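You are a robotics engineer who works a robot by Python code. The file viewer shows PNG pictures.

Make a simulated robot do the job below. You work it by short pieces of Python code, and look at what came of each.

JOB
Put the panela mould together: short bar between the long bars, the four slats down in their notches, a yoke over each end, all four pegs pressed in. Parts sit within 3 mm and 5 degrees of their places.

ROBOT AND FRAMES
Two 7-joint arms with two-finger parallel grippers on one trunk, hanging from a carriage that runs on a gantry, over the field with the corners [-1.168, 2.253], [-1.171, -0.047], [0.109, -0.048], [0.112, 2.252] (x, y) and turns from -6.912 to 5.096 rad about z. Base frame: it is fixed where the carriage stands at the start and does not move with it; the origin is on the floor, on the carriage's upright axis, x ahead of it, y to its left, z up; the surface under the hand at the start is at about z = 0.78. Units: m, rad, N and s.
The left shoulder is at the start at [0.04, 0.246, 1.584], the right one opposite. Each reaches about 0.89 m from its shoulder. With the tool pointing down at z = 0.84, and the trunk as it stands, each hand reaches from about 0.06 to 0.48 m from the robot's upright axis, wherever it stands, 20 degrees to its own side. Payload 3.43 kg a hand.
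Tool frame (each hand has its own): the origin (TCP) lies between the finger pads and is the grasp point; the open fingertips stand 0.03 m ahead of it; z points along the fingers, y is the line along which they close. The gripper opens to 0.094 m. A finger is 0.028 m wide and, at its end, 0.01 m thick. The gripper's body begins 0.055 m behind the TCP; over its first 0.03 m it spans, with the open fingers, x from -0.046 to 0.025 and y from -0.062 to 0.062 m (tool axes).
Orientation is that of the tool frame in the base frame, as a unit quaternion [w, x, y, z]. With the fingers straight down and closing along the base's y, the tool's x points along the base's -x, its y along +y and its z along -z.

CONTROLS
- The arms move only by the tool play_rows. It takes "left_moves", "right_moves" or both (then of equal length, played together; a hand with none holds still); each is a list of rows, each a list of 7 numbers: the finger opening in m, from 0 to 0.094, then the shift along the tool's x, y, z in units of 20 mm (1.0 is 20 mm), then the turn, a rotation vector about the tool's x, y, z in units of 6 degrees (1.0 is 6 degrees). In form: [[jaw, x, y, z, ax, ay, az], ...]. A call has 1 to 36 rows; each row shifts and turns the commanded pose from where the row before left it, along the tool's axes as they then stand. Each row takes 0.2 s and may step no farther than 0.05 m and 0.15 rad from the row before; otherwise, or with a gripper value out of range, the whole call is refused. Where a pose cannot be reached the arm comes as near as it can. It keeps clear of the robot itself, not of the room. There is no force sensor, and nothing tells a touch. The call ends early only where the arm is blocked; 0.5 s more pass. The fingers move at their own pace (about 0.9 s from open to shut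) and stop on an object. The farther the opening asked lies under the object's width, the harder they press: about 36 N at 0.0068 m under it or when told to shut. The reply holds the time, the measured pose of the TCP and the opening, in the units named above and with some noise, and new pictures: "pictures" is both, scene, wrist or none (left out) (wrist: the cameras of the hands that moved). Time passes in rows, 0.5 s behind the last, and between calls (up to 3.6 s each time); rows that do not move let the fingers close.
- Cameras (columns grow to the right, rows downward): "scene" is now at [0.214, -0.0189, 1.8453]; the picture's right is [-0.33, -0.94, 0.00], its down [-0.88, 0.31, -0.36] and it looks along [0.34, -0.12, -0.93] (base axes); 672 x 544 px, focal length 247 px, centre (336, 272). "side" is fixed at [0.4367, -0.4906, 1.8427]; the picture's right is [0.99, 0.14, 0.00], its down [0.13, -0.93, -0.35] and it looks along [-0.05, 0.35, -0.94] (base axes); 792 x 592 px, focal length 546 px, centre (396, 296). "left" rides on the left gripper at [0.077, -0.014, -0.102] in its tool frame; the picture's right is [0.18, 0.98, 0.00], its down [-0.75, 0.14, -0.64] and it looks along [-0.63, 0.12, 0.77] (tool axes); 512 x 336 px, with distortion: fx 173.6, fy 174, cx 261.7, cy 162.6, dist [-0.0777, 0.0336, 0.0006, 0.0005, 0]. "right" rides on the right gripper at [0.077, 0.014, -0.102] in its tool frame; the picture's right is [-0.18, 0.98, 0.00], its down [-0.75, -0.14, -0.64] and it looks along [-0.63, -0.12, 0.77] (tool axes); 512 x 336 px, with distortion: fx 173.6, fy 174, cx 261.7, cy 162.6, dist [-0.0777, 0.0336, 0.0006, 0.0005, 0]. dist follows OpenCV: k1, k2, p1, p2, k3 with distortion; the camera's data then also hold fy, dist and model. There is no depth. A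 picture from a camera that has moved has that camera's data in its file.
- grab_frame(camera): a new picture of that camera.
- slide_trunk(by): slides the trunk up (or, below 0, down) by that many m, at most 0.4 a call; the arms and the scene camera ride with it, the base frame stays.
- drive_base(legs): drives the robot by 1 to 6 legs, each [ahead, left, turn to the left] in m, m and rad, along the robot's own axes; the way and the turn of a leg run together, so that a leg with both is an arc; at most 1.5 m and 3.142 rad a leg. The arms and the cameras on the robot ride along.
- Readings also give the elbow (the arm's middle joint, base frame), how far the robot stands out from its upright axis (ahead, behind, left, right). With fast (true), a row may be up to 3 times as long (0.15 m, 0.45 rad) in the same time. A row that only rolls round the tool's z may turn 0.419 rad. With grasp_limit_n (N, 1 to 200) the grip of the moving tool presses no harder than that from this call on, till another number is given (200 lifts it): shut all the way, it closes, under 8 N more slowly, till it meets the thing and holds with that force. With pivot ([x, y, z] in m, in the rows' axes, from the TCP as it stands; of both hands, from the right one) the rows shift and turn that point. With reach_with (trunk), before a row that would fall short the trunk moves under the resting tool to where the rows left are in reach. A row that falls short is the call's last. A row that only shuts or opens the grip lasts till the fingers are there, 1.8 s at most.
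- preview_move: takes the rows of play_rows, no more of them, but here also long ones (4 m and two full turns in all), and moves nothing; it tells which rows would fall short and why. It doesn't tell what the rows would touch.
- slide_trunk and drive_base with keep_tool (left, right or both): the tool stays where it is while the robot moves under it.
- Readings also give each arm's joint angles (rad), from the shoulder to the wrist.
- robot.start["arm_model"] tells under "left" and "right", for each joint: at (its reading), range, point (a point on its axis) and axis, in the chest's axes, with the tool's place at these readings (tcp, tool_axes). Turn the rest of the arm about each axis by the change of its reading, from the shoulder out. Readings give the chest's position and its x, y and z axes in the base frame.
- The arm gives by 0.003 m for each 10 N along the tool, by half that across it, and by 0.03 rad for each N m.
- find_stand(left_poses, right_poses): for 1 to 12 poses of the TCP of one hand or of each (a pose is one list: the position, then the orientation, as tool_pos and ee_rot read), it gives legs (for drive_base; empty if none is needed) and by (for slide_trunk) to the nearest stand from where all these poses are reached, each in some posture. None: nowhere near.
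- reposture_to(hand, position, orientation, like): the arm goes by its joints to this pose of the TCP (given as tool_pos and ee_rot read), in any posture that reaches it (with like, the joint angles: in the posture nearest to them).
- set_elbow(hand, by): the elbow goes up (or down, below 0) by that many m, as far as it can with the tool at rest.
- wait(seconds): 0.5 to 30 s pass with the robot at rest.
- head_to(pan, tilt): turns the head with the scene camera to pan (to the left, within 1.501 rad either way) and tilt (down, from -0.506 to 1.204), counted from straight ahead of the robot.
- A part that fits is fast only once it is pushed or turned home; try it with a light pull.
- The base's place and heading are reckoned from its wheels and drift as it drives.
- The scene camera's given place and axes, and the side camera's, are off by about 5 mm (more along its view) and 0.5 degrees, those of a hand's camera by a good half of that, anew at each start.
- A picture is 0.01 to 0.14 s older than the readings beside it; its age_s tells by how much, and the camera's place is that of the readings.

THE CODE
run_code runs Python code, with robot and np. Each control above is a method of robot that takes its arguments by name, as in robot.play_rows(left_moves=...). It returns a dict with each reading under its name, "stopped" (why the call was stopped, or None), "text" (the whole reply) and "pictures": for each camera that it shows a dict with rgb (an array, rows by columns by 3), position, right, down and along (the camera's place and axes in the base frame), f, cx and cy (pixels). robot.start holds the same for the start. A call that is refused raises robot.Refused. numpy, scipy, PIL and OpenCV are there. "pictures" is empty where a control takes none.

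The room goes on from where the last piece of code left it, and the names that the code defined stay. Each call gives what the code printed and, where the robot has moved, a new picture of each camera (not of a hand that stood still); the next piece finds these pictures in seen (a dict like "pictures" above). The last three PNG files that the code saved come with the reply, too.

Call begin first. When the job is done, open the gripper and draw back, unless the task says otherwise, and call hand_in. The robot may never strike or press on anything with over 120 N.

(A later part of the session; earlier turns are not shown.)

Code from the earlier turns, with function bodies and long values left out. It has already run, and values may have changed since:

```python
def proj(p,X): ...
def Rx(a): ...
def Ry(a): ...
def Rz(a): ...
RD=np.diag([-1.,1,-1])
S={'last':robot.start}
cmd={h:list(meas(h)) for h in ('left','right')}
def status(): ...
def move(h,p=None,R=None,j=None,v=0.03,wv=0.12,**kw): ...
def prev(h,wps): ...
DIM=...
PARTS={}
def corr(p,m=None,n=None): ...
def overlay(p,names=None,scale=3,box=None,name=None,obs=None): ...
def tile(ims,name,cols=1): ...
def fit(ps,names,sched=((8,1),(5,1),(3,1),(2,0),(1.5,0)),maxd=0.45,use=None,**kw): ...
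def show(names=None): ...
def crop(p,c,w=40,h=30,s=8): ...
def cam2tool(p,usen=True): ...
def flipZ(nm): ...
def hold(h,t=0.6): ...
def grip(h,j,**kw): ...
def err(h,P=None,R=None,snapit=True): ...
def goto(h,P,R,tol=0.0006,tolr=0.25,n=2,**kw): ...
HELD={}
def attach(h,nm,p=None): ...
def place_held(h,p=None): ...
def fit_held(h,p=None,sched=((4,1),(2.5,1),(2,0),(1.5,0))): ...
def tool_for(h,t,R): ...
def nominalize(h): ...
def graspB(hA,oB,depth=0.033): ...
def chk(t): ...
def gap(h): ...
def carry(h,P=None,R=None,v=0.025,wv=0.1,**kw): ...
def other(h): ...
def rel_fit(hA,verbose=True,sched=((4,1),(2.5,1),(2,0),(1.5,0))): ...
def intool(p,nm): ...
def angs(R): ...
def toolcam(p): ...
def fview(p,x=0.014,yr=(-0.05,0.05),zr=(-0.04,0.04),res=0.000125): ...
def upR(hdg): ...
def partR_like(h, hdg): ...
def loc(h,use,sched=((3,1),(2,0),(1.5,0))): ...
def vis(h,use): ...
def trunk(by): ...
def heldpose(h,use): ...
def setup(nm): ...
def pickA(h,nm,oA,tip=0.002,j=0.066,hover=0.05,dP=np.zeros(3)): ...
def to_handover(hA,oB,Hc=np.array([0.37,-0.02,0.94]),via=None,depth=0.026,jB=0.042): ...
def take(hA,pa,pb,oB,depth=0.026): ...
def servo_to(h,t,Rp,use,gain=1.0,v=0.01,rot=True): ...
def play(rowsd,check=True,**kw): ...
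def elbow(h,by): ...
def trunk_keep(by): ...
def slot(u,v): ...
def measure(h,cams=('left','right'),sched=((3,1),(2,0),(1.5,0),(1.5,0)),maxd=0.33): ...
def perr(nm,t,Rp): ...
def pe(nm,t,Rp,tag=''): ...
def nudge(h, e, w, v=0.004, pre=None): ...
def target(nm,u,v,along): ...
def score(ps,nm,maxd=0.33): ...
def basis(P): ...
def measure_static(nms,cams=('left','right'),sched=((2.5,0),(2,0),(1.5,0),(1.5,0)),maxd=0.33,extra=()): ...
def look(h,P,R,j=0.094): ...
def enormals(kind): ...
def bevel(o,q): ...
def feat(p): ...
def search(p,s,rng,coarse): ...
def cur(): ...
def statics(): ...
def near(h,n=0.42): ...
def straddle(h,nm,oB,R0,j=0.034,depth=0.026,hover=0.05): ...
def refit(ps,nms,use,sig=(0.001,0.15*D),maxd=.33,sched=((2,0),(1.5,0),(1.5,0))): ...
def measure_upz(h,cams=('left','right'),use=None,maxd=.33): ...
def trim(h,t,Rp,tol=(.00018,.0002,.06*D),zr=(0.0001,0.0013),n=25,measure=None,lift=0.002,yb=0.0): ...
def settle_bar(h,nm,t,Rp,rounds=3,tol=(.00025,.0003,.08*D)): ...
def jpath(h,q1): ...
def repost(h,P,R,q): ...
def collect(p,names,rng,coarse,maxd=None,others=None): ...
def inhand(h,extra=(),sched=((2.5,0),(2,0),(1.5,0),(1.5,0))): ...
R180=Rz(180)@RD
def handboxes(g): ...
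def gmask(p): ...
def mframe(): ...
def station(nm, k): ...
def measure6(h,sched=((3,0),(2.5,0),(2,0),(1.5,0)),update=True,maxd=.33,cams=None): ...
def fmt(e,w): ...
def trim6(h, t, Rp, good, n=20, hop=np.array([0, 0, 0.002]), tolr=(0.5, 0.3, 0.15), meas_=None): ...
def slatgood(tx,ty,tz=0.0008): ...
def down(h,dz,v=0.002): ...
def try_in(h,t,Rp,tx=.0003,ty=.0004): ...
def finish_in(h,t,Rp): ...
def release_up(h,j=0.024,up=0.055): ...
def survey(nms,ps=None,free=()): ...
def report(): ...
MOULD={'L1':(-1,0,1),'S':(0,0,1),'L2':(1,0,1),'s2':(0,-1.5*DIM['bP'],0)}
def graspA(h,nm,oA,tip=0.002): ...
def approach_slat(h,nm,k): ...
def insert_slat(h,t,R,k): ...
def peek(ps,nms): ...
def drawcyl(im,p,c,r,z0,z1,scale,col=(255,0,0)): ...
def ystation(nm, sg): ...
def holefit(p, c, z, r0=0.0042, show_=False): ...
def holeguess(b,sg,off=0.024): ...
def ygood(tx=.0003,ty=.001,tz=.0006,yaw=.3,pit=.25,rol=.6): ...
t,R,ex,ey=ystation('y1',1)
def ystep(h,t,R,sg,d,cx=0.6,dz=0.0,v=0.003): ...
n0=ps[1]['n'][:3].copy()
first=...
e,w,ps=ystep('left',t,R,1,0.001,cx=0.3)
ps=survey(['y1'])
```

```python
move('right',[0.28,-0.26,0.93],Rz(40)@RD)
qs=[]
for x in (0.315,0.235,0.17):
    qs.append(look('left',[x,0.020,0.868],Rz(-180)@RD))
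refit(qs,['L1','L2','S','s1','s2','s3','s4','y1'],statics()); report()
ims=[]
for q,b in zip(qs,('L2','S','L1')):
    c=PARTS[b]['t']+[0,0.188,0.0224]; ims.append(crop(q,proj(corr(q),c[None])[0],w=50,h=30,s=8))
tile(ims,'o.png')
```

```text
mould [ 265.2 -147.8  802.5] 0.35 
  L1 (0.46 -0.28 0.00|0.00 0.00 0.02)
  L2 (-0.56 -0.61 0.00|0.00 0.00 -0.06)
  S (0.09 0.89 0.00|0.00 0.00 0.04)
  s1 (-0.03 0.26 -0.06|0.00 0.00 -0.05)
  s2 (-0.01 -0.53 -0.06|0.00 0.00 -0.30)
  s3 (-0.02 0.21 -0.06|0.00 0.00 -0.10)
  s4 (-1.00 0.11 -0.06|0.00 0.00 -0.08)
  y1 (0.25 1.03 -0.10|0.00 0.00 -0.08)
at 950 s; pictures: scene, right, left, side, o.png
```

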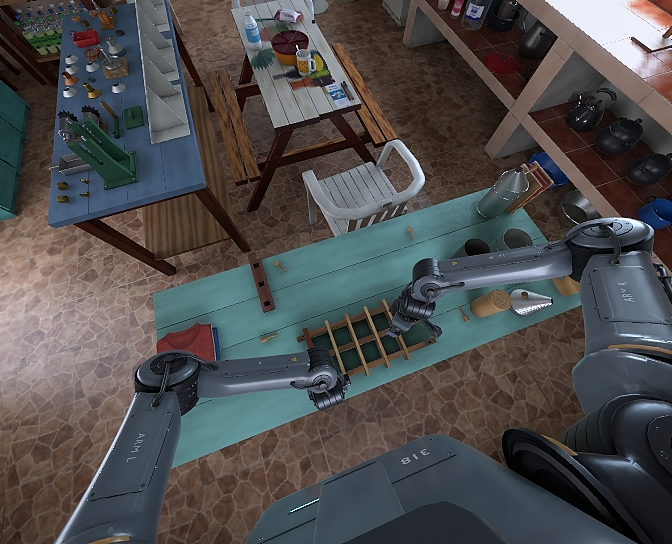

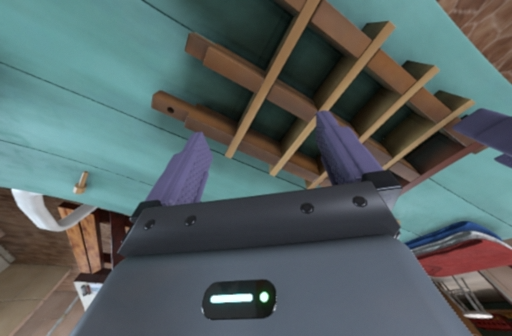

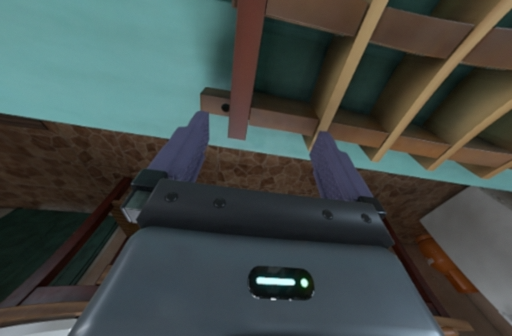

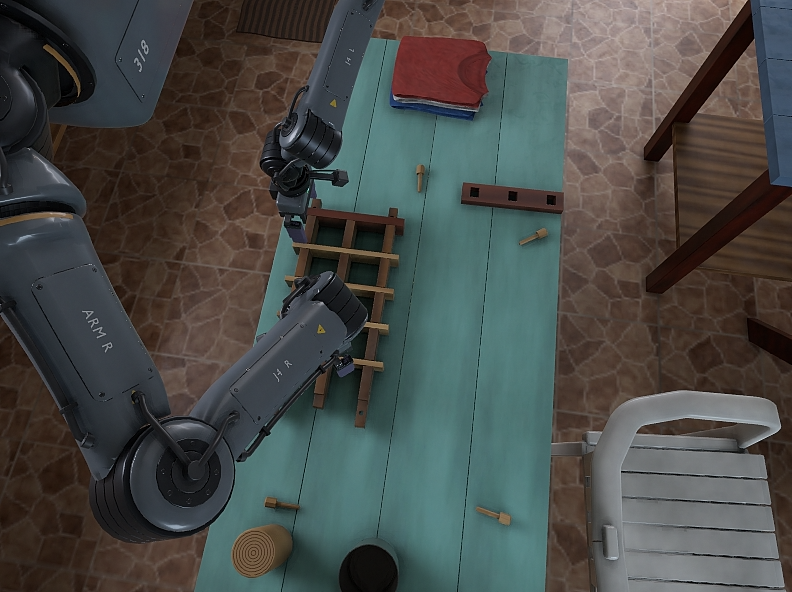

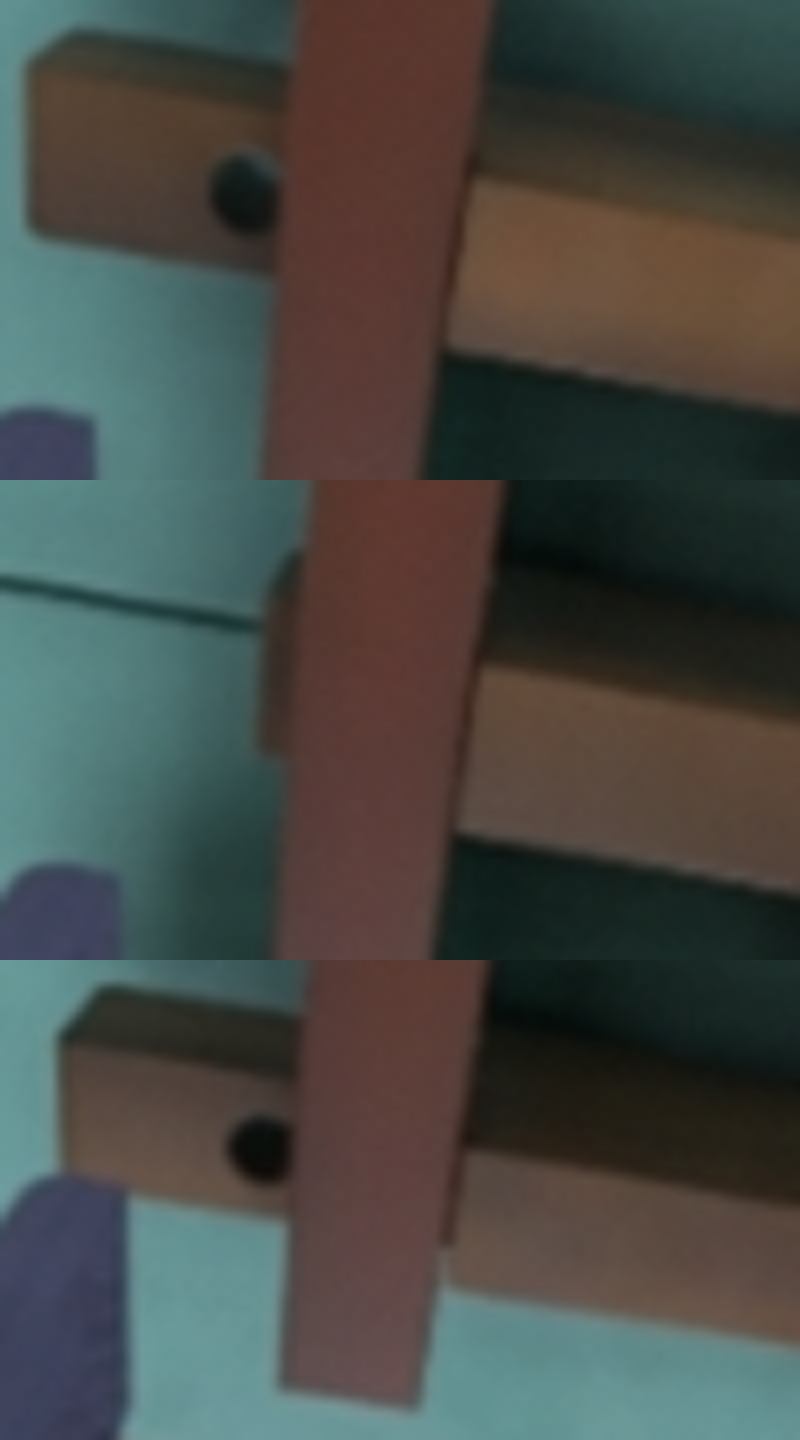

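```python
move('left',[0.25,0.05,0.93]); move('left',[0.40,0.15,0.95])
show(['y2'])
p,R=graspA('left','y2',-0.035,0.002); print(p,np.round(R,2))
if R[0,0]<0: flipZ('y2'); p,R=graspA('left','y2',-0.035,0.002); print('flipped',p,np.round(R,2))
p2,R2=graspA('left','y2',0.035,0.002); print(p2,np.round(R2,2))
print(prev('left',[(p+[0,0,0.06],R),(p,R)]))
```

```text
y2 flat t [597.4 155.1 788.8] X hdg -178.73 Xz 0.00 Yz 90.00 Zz 0.00
[0.6324 0.1559 0.8121] [[-1.   -0.02  0.  ]
 [-0.02  1.    0.  ]
 [ 0.    0.   -1.  ]]
flipped [0.5624 0.1544 0.8121] [[ 1.    0.02  0.  ]
 [ 0.02 -1.    0.  ]
 [ 0.    0.   -1.  ]]
[0.6324 0.1559 0.8121] [[ 1.    0.02  0.  ]
 [ 0.02 -1.    0.  ]
 [ 0.    0.   -1.  ]]
left hand would fall short: row 6 (row 6: joint 3 at its end (1 is at the shoulder); short by 0.007 m and 0.0 rad; another posture of the arm reaches the last pose; with reach_with the robot looks for a place from which the rows are in reach)
at 953 s; pictures: scene, left, side
```

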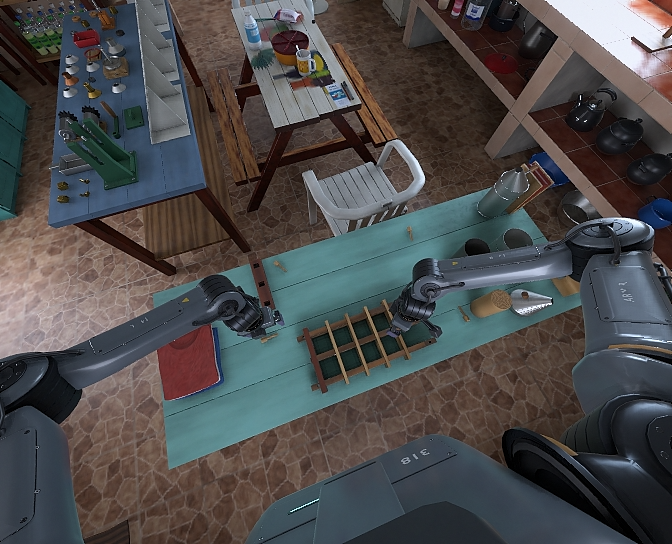

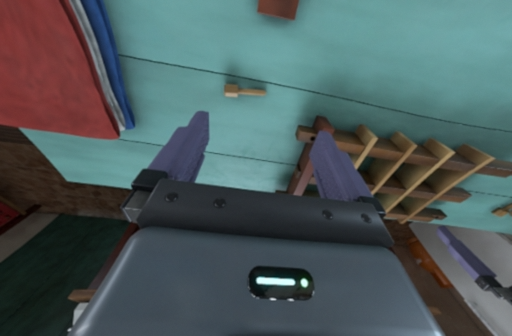

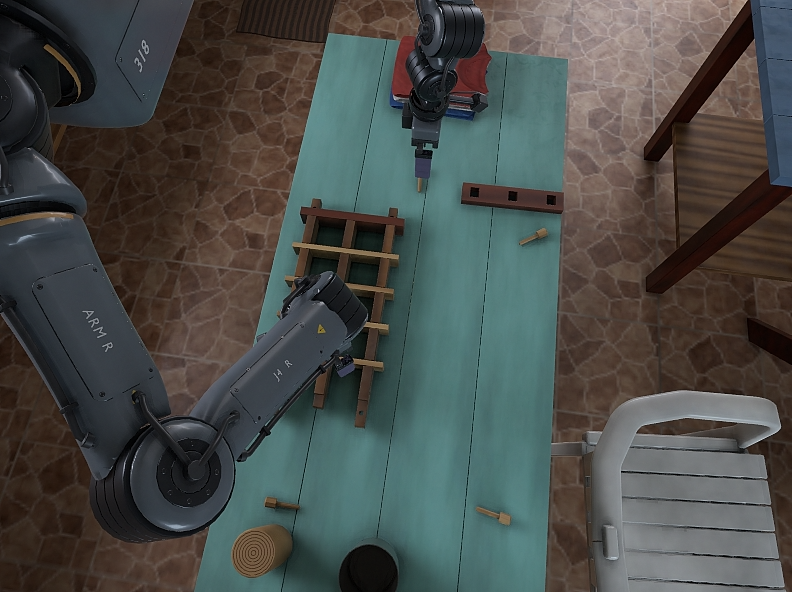

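```python
move('right',[0.36,-0.30,0.96],Rz(100)@RD)
trunk_keep(-0.08)
o=prev('left',[(p+[0,0,0.06],R),(p,R)]); print(o)
if 'every' in o:
    q=look('left',p+[0.02,0,0.07],R,j=0.066); fit([q],['y2'],use=statics(),sched=((5,1),(3,1),(2,0),(1.5,0))); show(['y2']); tile([overlay(q,scale=2)],'o.png')
status()
```

```text
trunk [0.0003, -0.0004, 1.3736] None []
every row is in reach
y2 flat t [598.1 155.9 788.8] X hdg 1.21 Xz 0.00 Yz 90.00 Zz 0.00
left p [0.581  0.1562 0.8834] dp mm [-1.4  1.8  1.3] dR deg [-0.23 -0.23  0.22] gap 0.0661 q [ 1.319  0.227 -1.911  0.888 -1.103  0.051 -0.829]
right p [ 0.3628 -0.2974  0.9563] dp mm [ 2.8  2.6 -3.7] dR deg [-0.12  0.4  -0.34] gap 0.0941 q [ 1.459  1.038 -1.951  2.056 -1.171 -0.265  0.805]
chest [0.0004, 0.0003, 1.3697] base [-0.0006, 0.0014, -0.002] t 959.7 stopped None
at 960 s; pictures: scene, right, left, side, o.png
```

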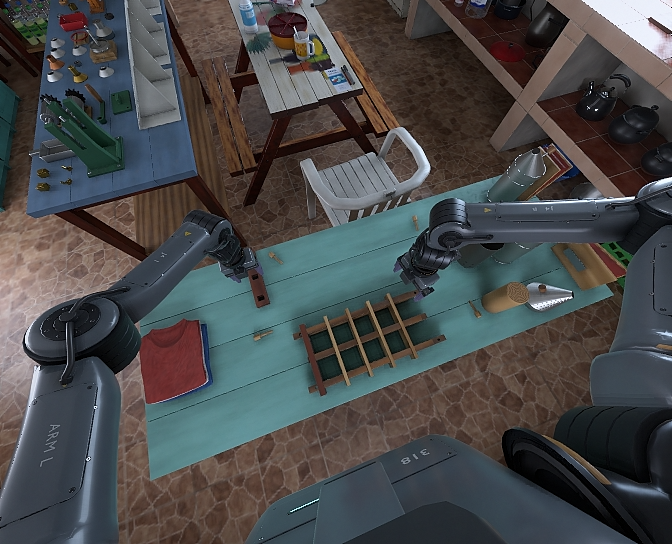

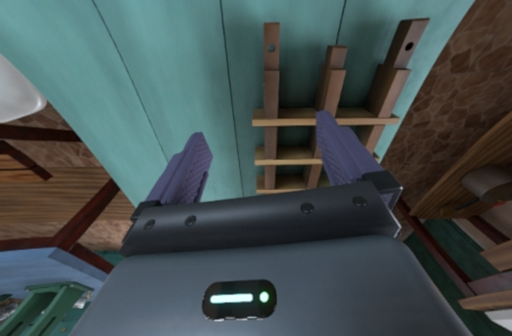

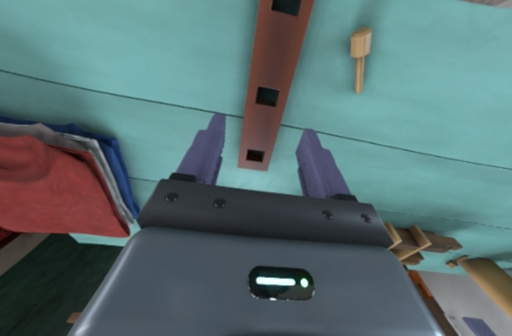

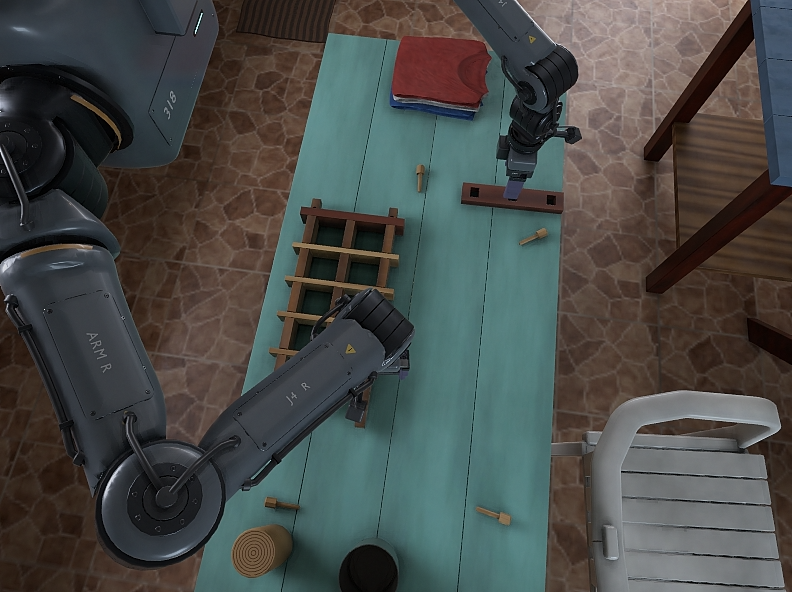

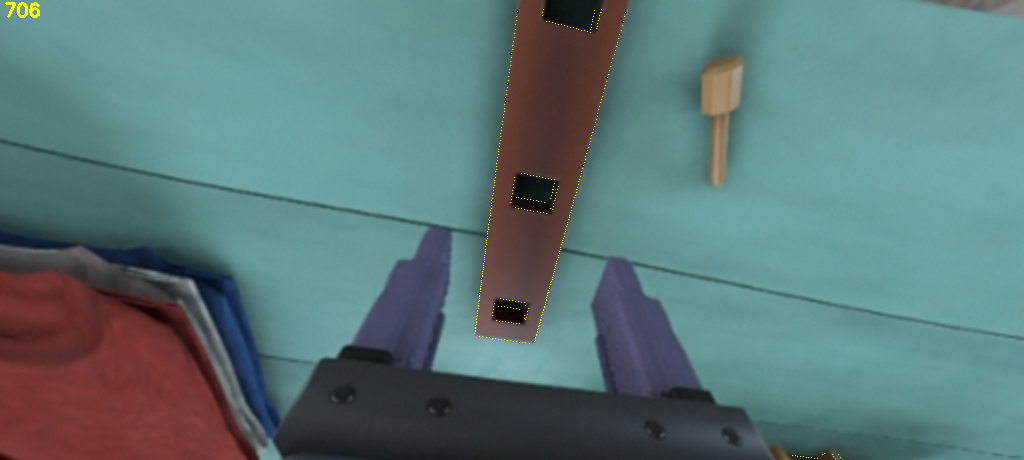

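```python
pickA('left','y2',-0.035,tip=0.002,hover=0.05)
status()
```

```text
y2 flat t [598.8 155.1 788.8] X hdg 1.26 Xz 0.00 Yz 90.00 Zz 0.00
n [-0.   0.  -0.7] [ 0.02 -0.02 -0.  ]
at +5mm: err [3.2 1.7 0.4] [-0.27 -0.4   0.16]
down: err [-0.2 -0.2 -0.7] [-0.19  0.09  0.18]
gap 0.0442
in tool [35.2 -0.1 22.8] [0.04 0.33 0.06]
held y2 (218, np.float64(0.1298002770134945)) t [35.2 -0.2 22.5] change [ 0.  -0.1 -0.3] rot change [ 0.78 -0.6   0.21]
left p [0.5616 0.1546 0.8229] dp mm [1.  2.  1.1] dR deg [-0.21 -0.09  0.36] gap 0.0442 q [ 1.208  0.176 -1.943  0.784 -1.018  0.04  -0.859]
right p [ 0.3627 -0.2974  0.9562] dp mm [ 2.7  2.6 -3.8] dR deg [-0.19  0.31 -0.34] gap 0.0941 q [ 1.459  1.038 -1.951  2.056 -1.171 -0.265  0.805]
chest [0.0003, 0.0003, 1.3697] base [-0.0006, 0.0014, -0.002] t 967.6 stopped None
at 968 s; pictures: scene, left, side
```

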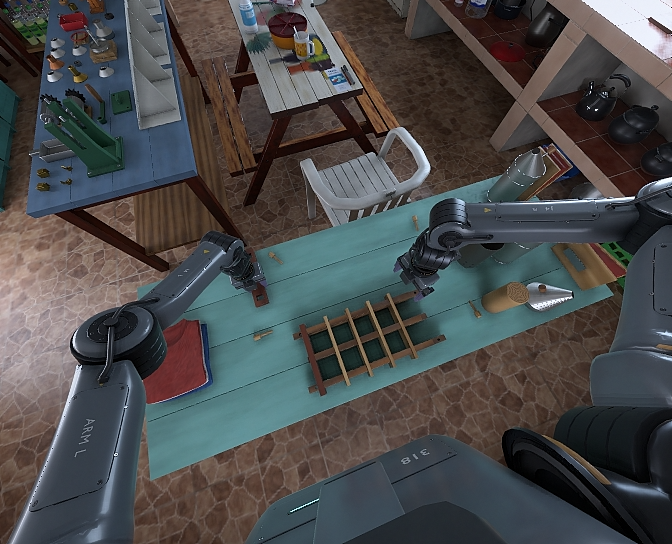

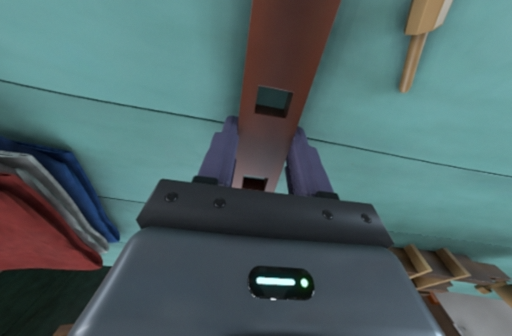

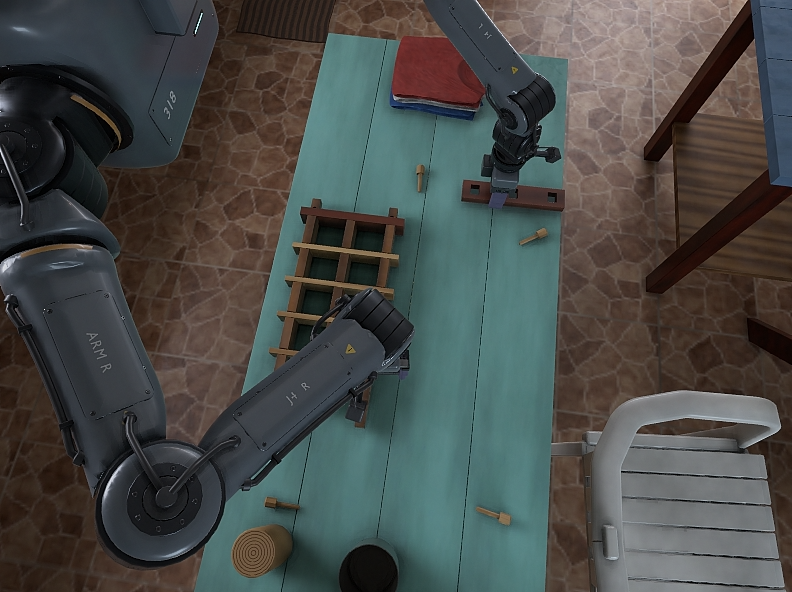

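```python
carry('left',[0.50,0.155,0.88],v=0.015)
carry('left',[0.38,0.16,0.93],Rz(-180)@RD)
trunk_keep(0.08)
move('right',[0.41,-0.15,1.0],Rz(170)@RD,j=0.042)
pa,pb=to_handover('left',0.0415,Hc=np.array([0.39,0.12,0.93]),jB=0.042)
status()
```

```text
trunk [0.0003, -0.0004, 1.4511] None []
two-view (318, np.float64(0.1409561344443664)) n [-0.1 -0.2 -0.1] [0.1 0.2 0.1]
left [35.1 -0.  22.8] [-0.29  0.25  0.08]
right [-45.9  -0.2  81.8] [-0.3  -0.21 -0.98]
left p [0.3566 0.1368 0.9463] dp mm [1.8 1.  0.3] dR deg [-0.18 -0.17  0.19] gap 0.0442 q [ 0.99   0.937 -1.862  1.773 -0.365  0.159 -0.939]
right p [0.4371 0.0622 0.9884] dp mm [ 3.8  2.1 -3.2] dR deg [ 0.08  0.09 -0.59] gap 0.0418 q [ 1.159  0.414 -1.871  1.532 -0.403  0.059 -0.581]
chest [0.0006, 0.0006, 1.4507] base [-0.0006, 0.0014, -0.002] t 980.0 stopped None
at 980 s; pictures: scene, right, left, side
```

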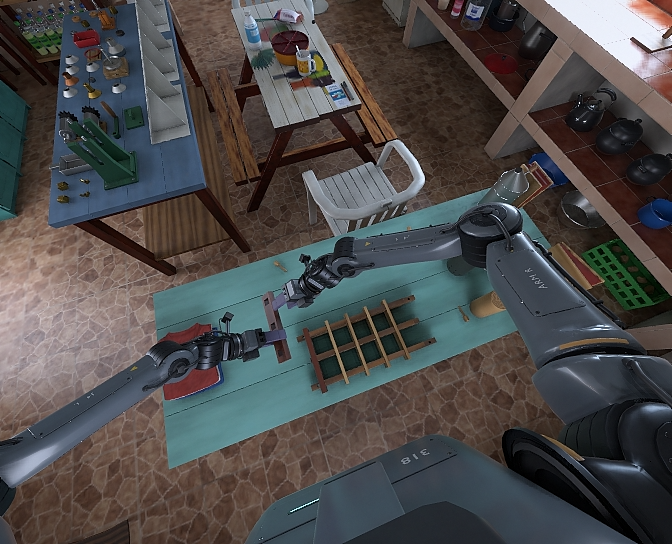

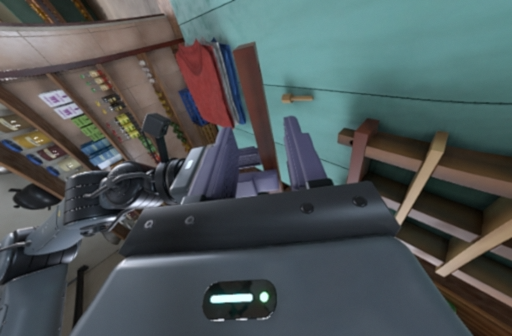

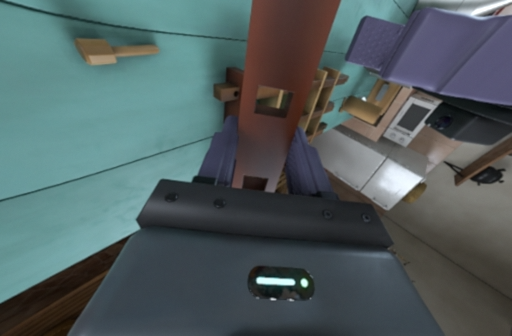

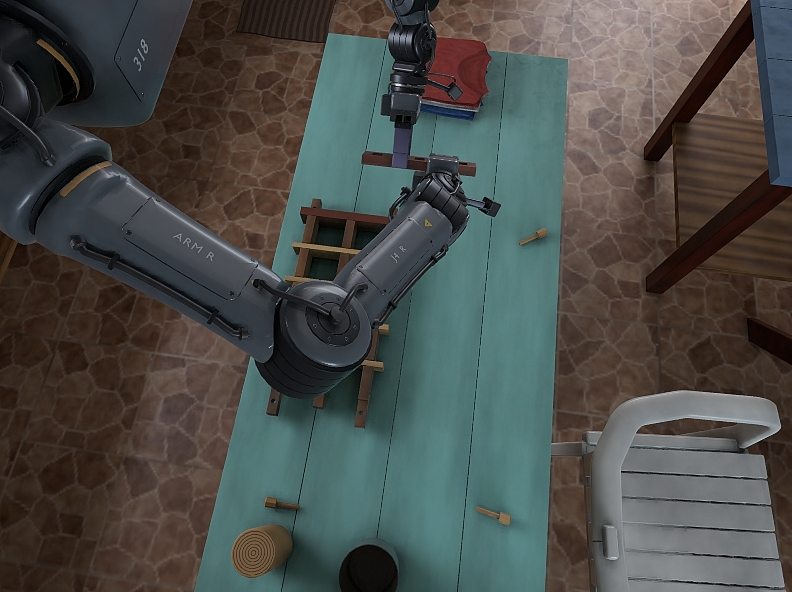

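```python
take('left',pa,pb,0.0415)
status(); print(HELD)
```

```text
B before [-42.   -1.   26.5] [-0.11  0.37  0.02]
gaps A,B 0.0442 0.0174
B closed [-41.3  -0.6  27.7] [-0.15  0.06  0.41]
left p [0.3559 0.1798 0.9891] dp mm [1.1 1.6 0.6] dR deg [-0.18 -0.27  0.24] gap 0.07 q [ 1.061  1.091 -1.843  1.88  -0.445  0.209 -0.946]
right p [0.4335 0.1012 0.9506] dp mm [ 5.   1.9 -4.9] dR deg [-0.2   0.19 -0.06] gap 0.0174 q [ 1.089  0.274 -1.887  1.367 -0.37   0.061 -0.625]
chest [0.0005, 0.0008, 1.4507] base [-0.0006, 0.0014, -0.002] t 986.7 stopped None
{'right': {'nm': 'y2', 't': array([-0.0413, -0.0006,  0.0277]), 'R': array([[ 1.    ,  0.0071, -0.001 ],
       [ 0.0071, -1.    , -0.0027],
       [-0.001 ,  0.0027, -1.    ]])}}
at 987 s; pictures: scene, right, left, side
```

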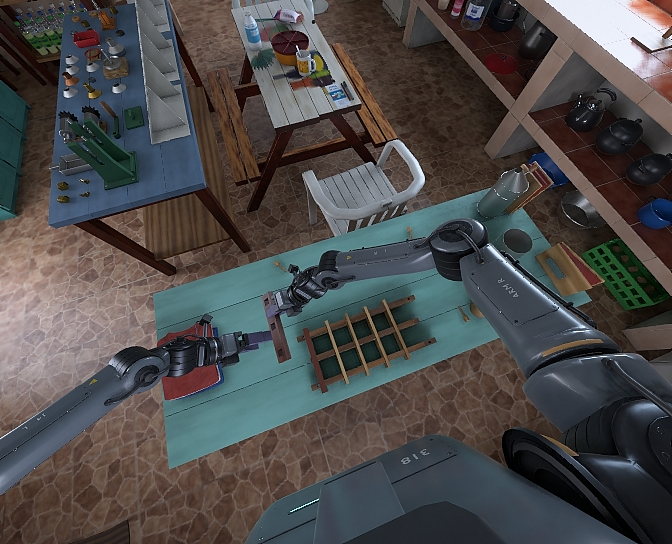

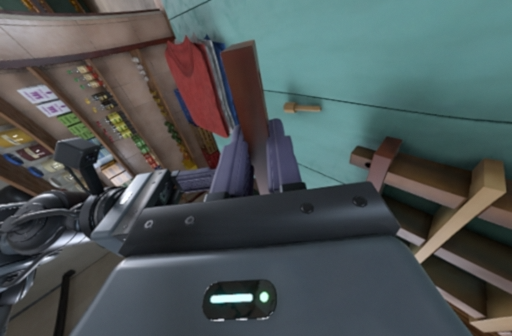

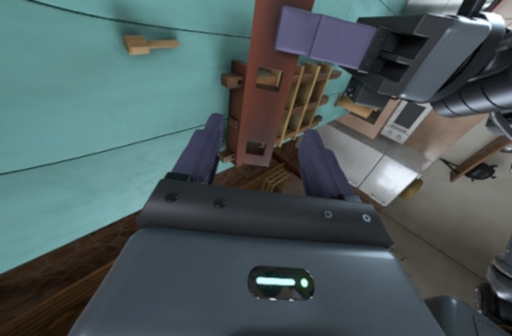

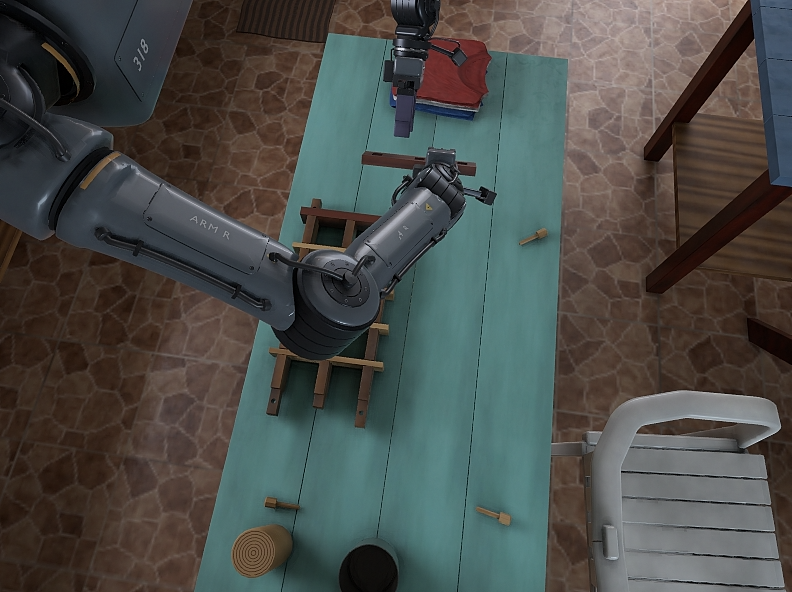

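```python
move('left',[0.33,0.22,1.0],Rz(-160)@RD)
carry('right',[0.43,-0.02,0.93],R180)
carry('right',[0.40,-0.30,0.92])
carry('right',[0.307,-0.40,0.905]); hold('right',.4)
move('left',[0.30,0.0,0.96],Rz(-90)@RD,j=0.094)
move('left',[0.27,-0.15,0.93],Rz(-60)@RD,j=0.094)
for yw in (18,26,35,45):
    print(yw,prev('left',[([0.235,-0.235,0.885],Rz(-(yw-3))@RD)]))
status()
```

```text
18 left hand would fall short: row 3, 4, 5, 6 (row 3: the arm would meet the robot's body; short by 0.007 m and 0.052 rad; no clear posture reaches the last pose from here; it does with the tool turned by [-0.262, 0.07, 0.0] rad about the base axes; with reach_with the robot looks for a place from which the rows are in reach)
26 left hand would fall short: row 3, 4, 5 (row 3: the arm would meet the robot's body; short by 0.017 m and 0.105 rad; no clear posture reaches the last pose from here; it does with the tool turned by [-0.244, 0.105, 0.0] rad about the base axes; with reach_with the robot looks for a place from which the rows are in reach)
35 left hand would fall short: row 2, 3, 4 (row 2: the arm would meet the robot's body; short by 0.006 m and 0.035 rad; no clear posture reaches the last pose from here; it does with the tool turned by [-0.262, -0.052, 0.0] rad about the base axes; with reach_with the robot looks for a place from which the rows are in reach)
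45 left hand would fall short: row 2, 3 (row 2: the arm would meet the robot's body; short by 0.024 m and 0.07 rad; no clear posture reaches the last pose from here; it does with the tool turned by [-0.262, -0.017, 0.0] rad about the base axes; with reach_with the robot looks for a place from which the rows are in reach)
left p [ 0.2742 -0.1499  0.9312] dp mm [4.2 0.1 1.2] dR deg [0.16 0.04 0.25] gap 0.0942 q [ 1.042 -0.293 -1.885  1.246 -1.262 -0.431  2.08 ]
right p [ 0.3106 -0.3968  0.902 ] dp mm [ 3.6  3.2 -3. ] dR deg [-0.11  0.23 -0.23] gap 0.0174 q [ 1.248  1.143 -2.183  1.801 -0.696 -0.312 -1.009]
chest [-0.0004, 0.0005, 1.4518] base [-0.0006, 0.0014, -0.002] t 1000.1 stopped None
at 1000 s; pictures: scene, right, left, side
```

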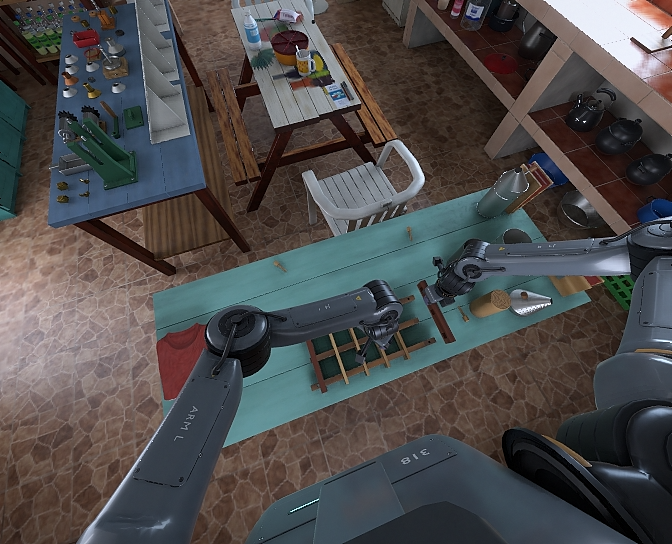

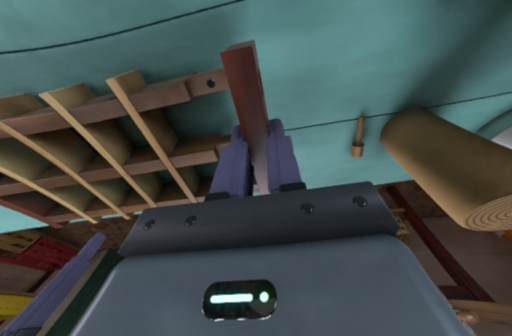

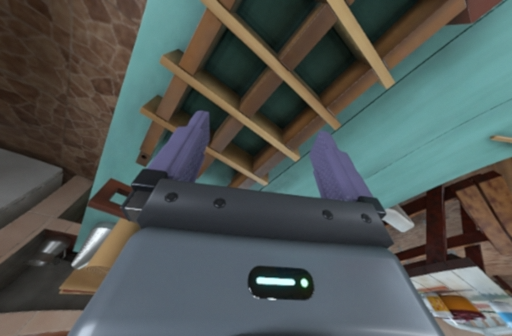

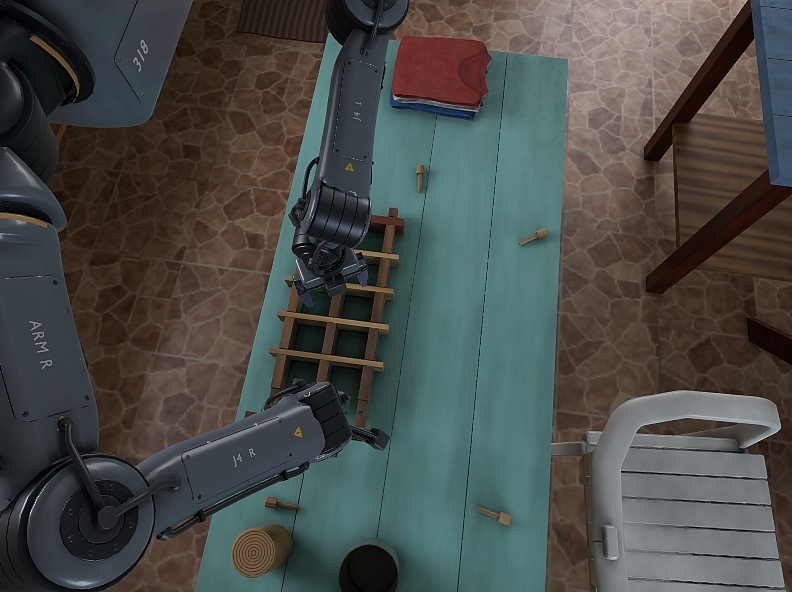

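```python
for P_,tl,yw in (([0.235,-0.245,0.89],-20,18),([0.235,-0.245,0.89],-25,18),([0.235,-0.245,0.89],-25,10),([0.235,-0.235,0.89],-20,10),([0.235,-0.26,0.89],-30,10)):
    print(P_,tl,yw,prev('left',[([0.26,-0.18,0.92],Rx(tl)@Rz(-30)@RD),(P_,Rx(tl)@Rz(-yw)@RD)])[:110])
```

```text
[0.235, -0.245, 0.89] -20 18 every row is in reach
[0.235, -0.245, 0.89] -25 18 every row is in reach
[0.235, -0.245, 0.89] -25 10 every row is in reach
[0.235, -0.235, 0.89] -20 10 every row is in reach
[0.235, -0.26, 0.89] -30 10 every row is in reach
at 1000 s; pictures: scene, side
```

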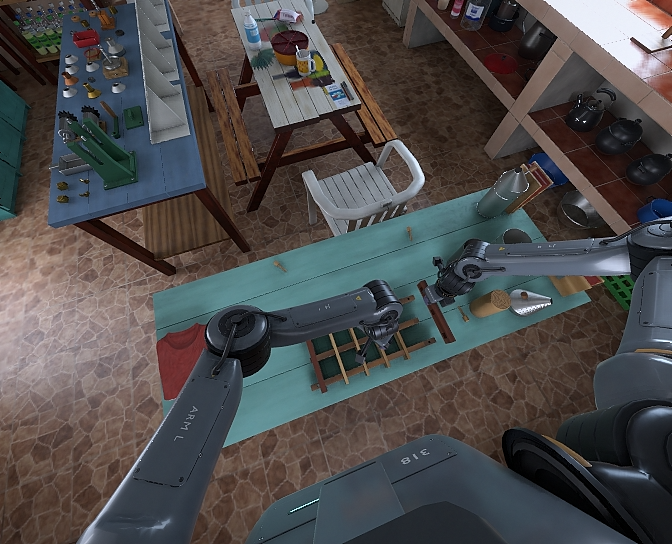

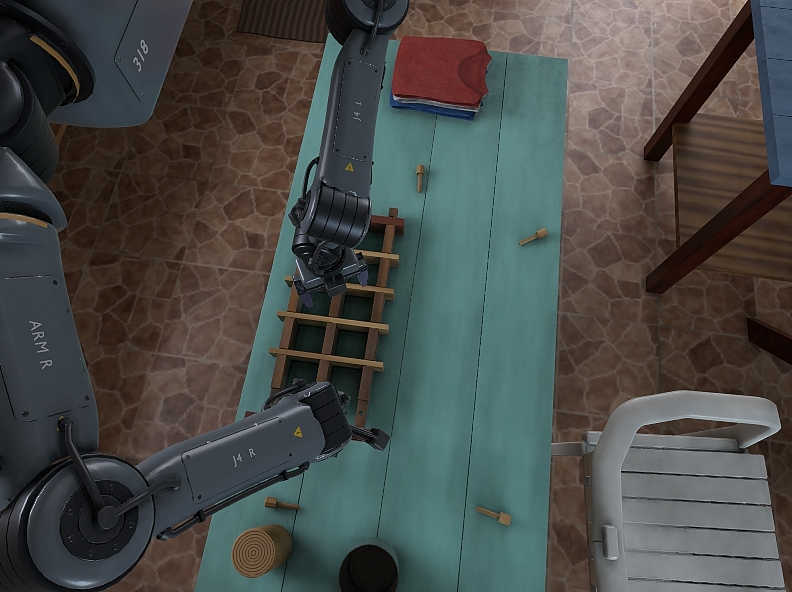

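```python
move('left',[0.26,-0.18,0.92],Rx(-20)@Rz(-30)@RD); move('left',[0.235,-0.245,0.89],Rx(-20)@Rz(-12)@RD); hold('left',.4)
place_held('right')
ALL=['L1','L2','S','s1','s2','s3','s4','y1']
ps=survey(['L1','L2','S','s2','s1']); report()
place_held('right'); t,R,ex,ey=ystation('y2',-1); print(t,ex*1e3,ey*1e3); c0,A=mframe()
p=heldpose('right',statics())
servo_to('right',t+A@[0,-DIM['tl']-0.012,0.04],R,statics())
servo_to('right',t+A@[0,-DIM['tl']-0.008,0.007],R,statics())
for i in range(2): ps=measure6('right',sched=((5,0),(4,0),(3,0),(2,0),(1.5,0)))
pe('y2',t,R); print(S['res'],S['ih'])
tile([overlay(q,scale=2) for q in ps],'o.png')
```

```text
mould [ 265.2 -147.9  802.5] 0.3 
  L1 (0.34 -0.34 0.00|0.00 0.00 -0.11)
  L2 (-0.40 0.03 0.00|0.00 0.00 0.05)
  S (0.06 0.30 0.00|0.00 0.00 0.06)
  s1 (-0.09 0.35 -0.06|0.00 0.00 -0.03)
  s2 (0.14 -0.18 -0.06|0.00 0.00 -0.04)
  s3 (-0.04 0.25 -0.06|0.00 0.00 -0.06)
  s4 (-1.08 0.15 -0.06|0.00 0.00 -0.04)
  y1 (0.12 1.07 -0.10|0.00 0.00 -0.04)
[ 0.2662 -0.3388  0.8024] [-0.0524  0.2607 -0.223 ] [-182.2802 -181.6376 -181.9093]
 y2 err mm [ -0.55 -57.33   6.73] deg [0.06 0.23 0.33]
(3052, np.float64(0.3077747152268994)) (array([-41.36,  -0.06,  27.4 ]), array([-0.17,  0.1 ,  0.05]))
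at 1007 s; pictures: scene, right, left, side, o.png
```

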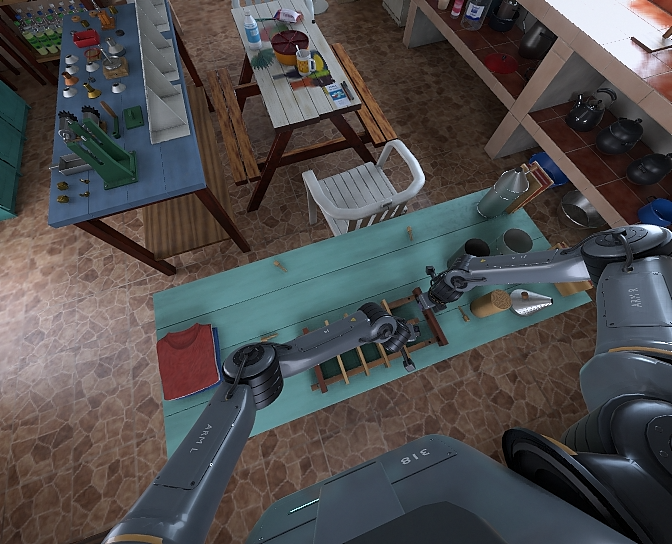

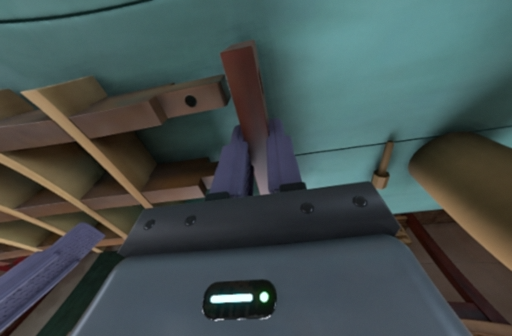

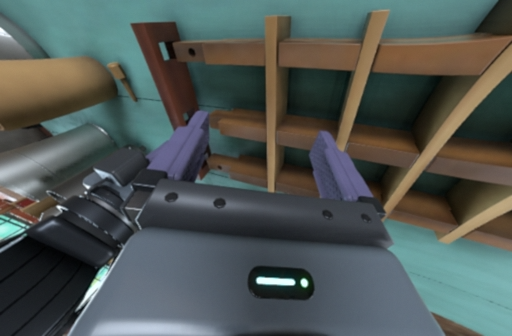

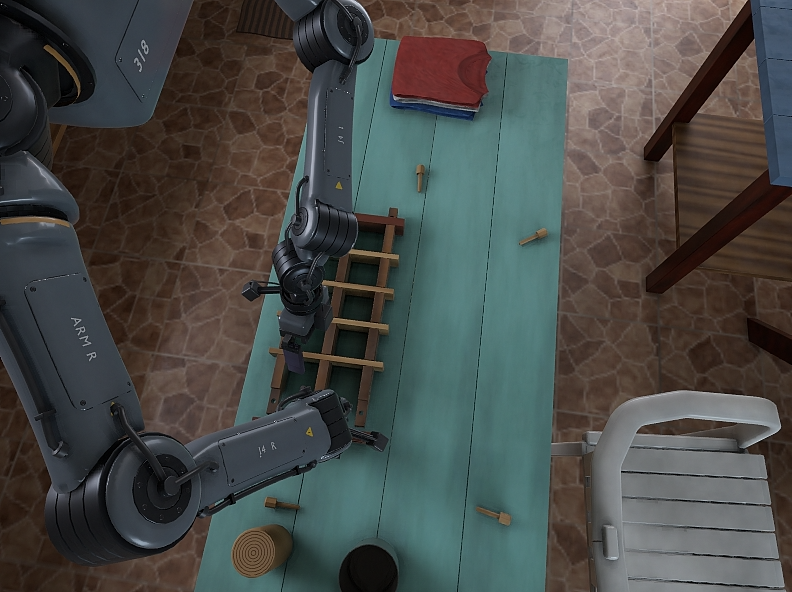

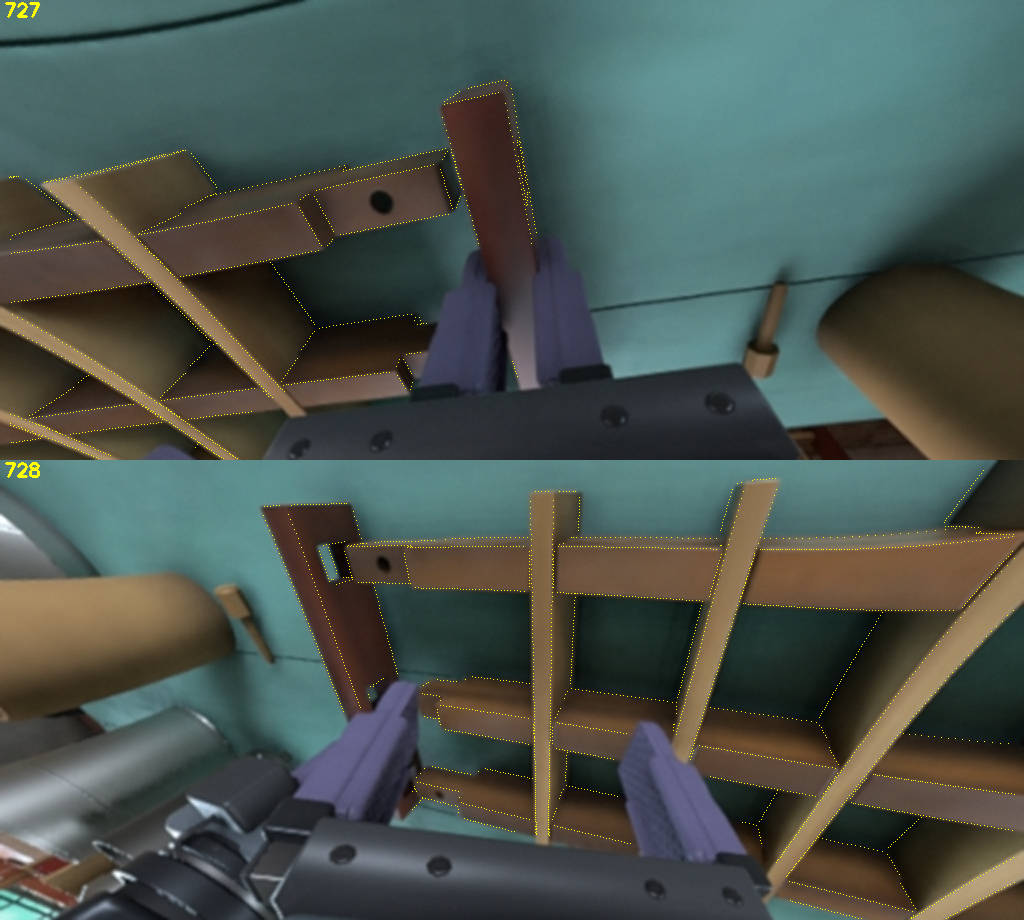

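```python
refit(ps,['L1','L2','S','s1','s2','s3'],statics()); report()
for q,b in zip(ps,('L2','L1')):
    c,X=holeguess(b,-1); o=holefit(q,c,c[2]); d=o[0]-c[:2]
    print(q['cam'],b,'along',24-d@X[:2]*1e3,'across',d[0]*1e3,'r',o[1]*1e3,o[2]*1e3,o[3])
t,R,ex,ey=ystation('y2',-1); print(t,ex*1e3,ey*1e3); c0,A=mframe()
move('right',cmd['right'][0]+[0,0.004,-0.003],v=0.004); hold('right',.4)
ok=trim6('right',t+A@[0,-DIM['tl']-0.003,0.002],R,ygood(tx=.0004),tolr=(.45,.22,.25)); print(ok)
down('right',0.0024); ps=measure6('right'); e,w=pe('y2',t,R); print(S['ih'],S['res'])
```

```text
mould [ 264.5 -147.5  802.5] 0.28 
  L1 (0.28 -0.13 0.00|0.00 0.00 -0.22)
  L2 (-0.36 0.14 0.00|0.00 0.00 0.13)
  S (0.08 -0.01 0.00|0.00 0.00 0.09)
  s1 (-0.28 0.33 -0.06|0.00 0.00 -0.25)
  s2 (0.17 -0.16 -0.06|0.00 0.00 -0.17)
  s3 (-0.21 0.39 -0.06|0.00 0.00 -0.21)
  s4 (-0.42 -0.20 -0.06|0.00 0.00 -0.01)
  y1 (0.75 0.72 -0.10|0.00 0.00 -0.02)
right L2 along 23.098895140447627 across -0.06265607424116304 r 4.188317553018801 0.09484636666467913 36
left L1 along 23.498058847306606 across -0.18088501061161444 r 3.9040959029681694 0.26701249558968915 36
[ 0.2654 -0.3383  0.8024] [-0.5267  0.3992  0.104 ] [-182.0729 -181.953  -181.7996]
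(-1.32 -2.70 1.47|0.07 0.24 0.46) (1.51 0.61 -0.19|0.33 -0.04 -0.25) (-0.24 -0.32 0.07|0.36 -0.06 0.21) ok
True
 y2 err mm [ -0.15 -50.58   1.05] deg [0.28 0.   0.25]
(array([-41.39,  -0.02,  26.75]), array([-0.12,  0.12,  0.02])) (3035, np.float64(0.29767365484649577))
at 1012 s; pictures: scene, right, side
```

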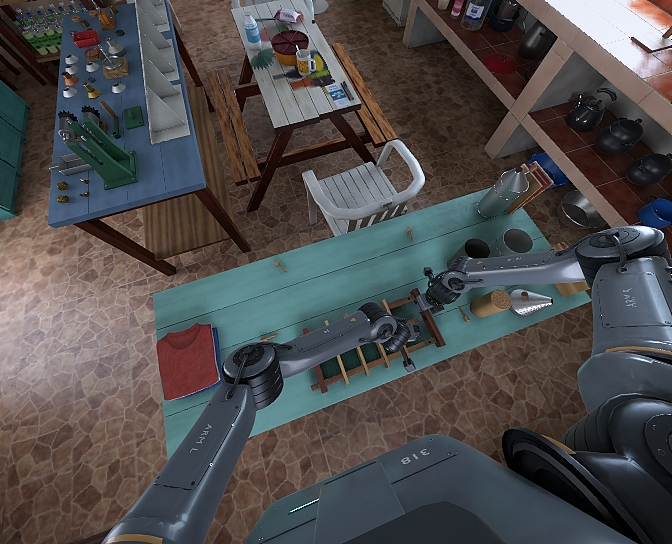

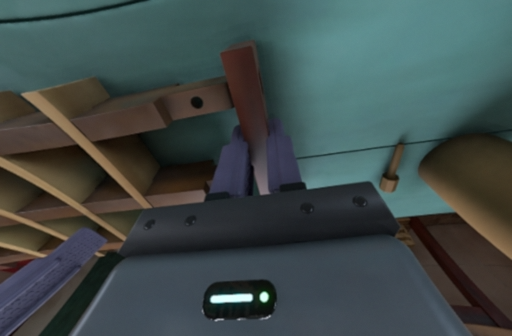

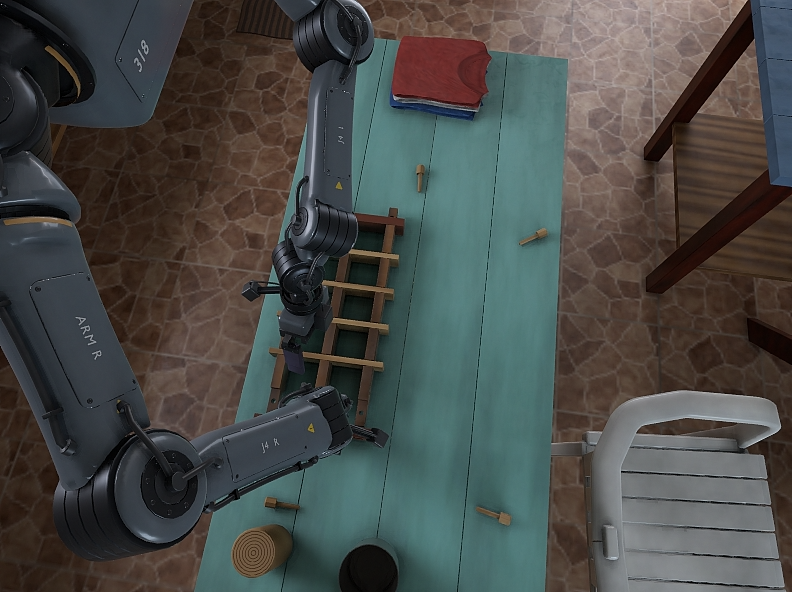

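```python
down('right',0.001); ps=measure6('right'); e,w=pe('y2',t,R); print(S['ih'],S['res'], np.round(ps[0]['n'][:3]*1e3,2), np.round(ps[1]['n'][:3]*1e3,2))
a,Ra=cam2tool(ps[0]); print('tcp by vision',a, 'cmd',cmd['right'][0])
```

```text
y2 err mm [ -0.1  -50.62   0.9 ] deg [0.3  0.03 0.25]
(array([-41.43,  -0.05,  26.93]), array([-0.08,  0.06,  0.02])) (2973, np.float64(0.28885055011856686)) [-1.05  1.    0.6 ] [0.76 2.67 0.21]
tcp by vision [ 0.307  -0.3887  0.8302] cmd [ 0.3038 -0.3918  0.8336]
at 1013 s; pictures: scene, side
```

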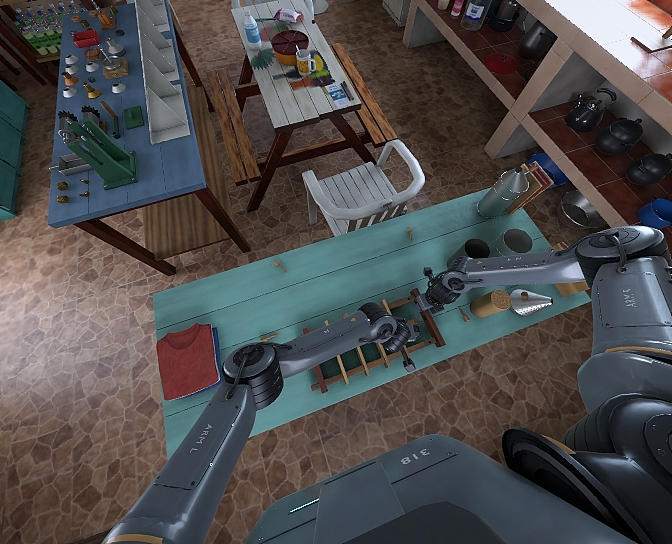

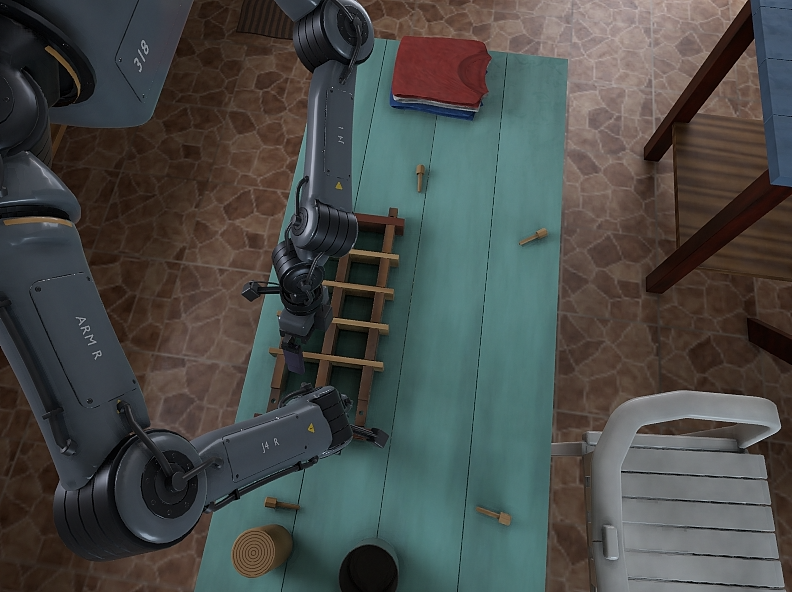

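```python
n0=ps[1]['n'][:3].copy()
e,w,ps=ystep('right',t,R,-1,0.002,cx=0,dz=0.0014)
```

```text
(-0.28 -48.43 0.79|0.23 -0.01 0.28) obs n [0.75 2.57 0.14] own n [-0.08  0.79  0.  ] ih [-41.45  -0.09  27.18] [-0.17  0.08  0.02]
at 1014 s; pictures: scene, side
```

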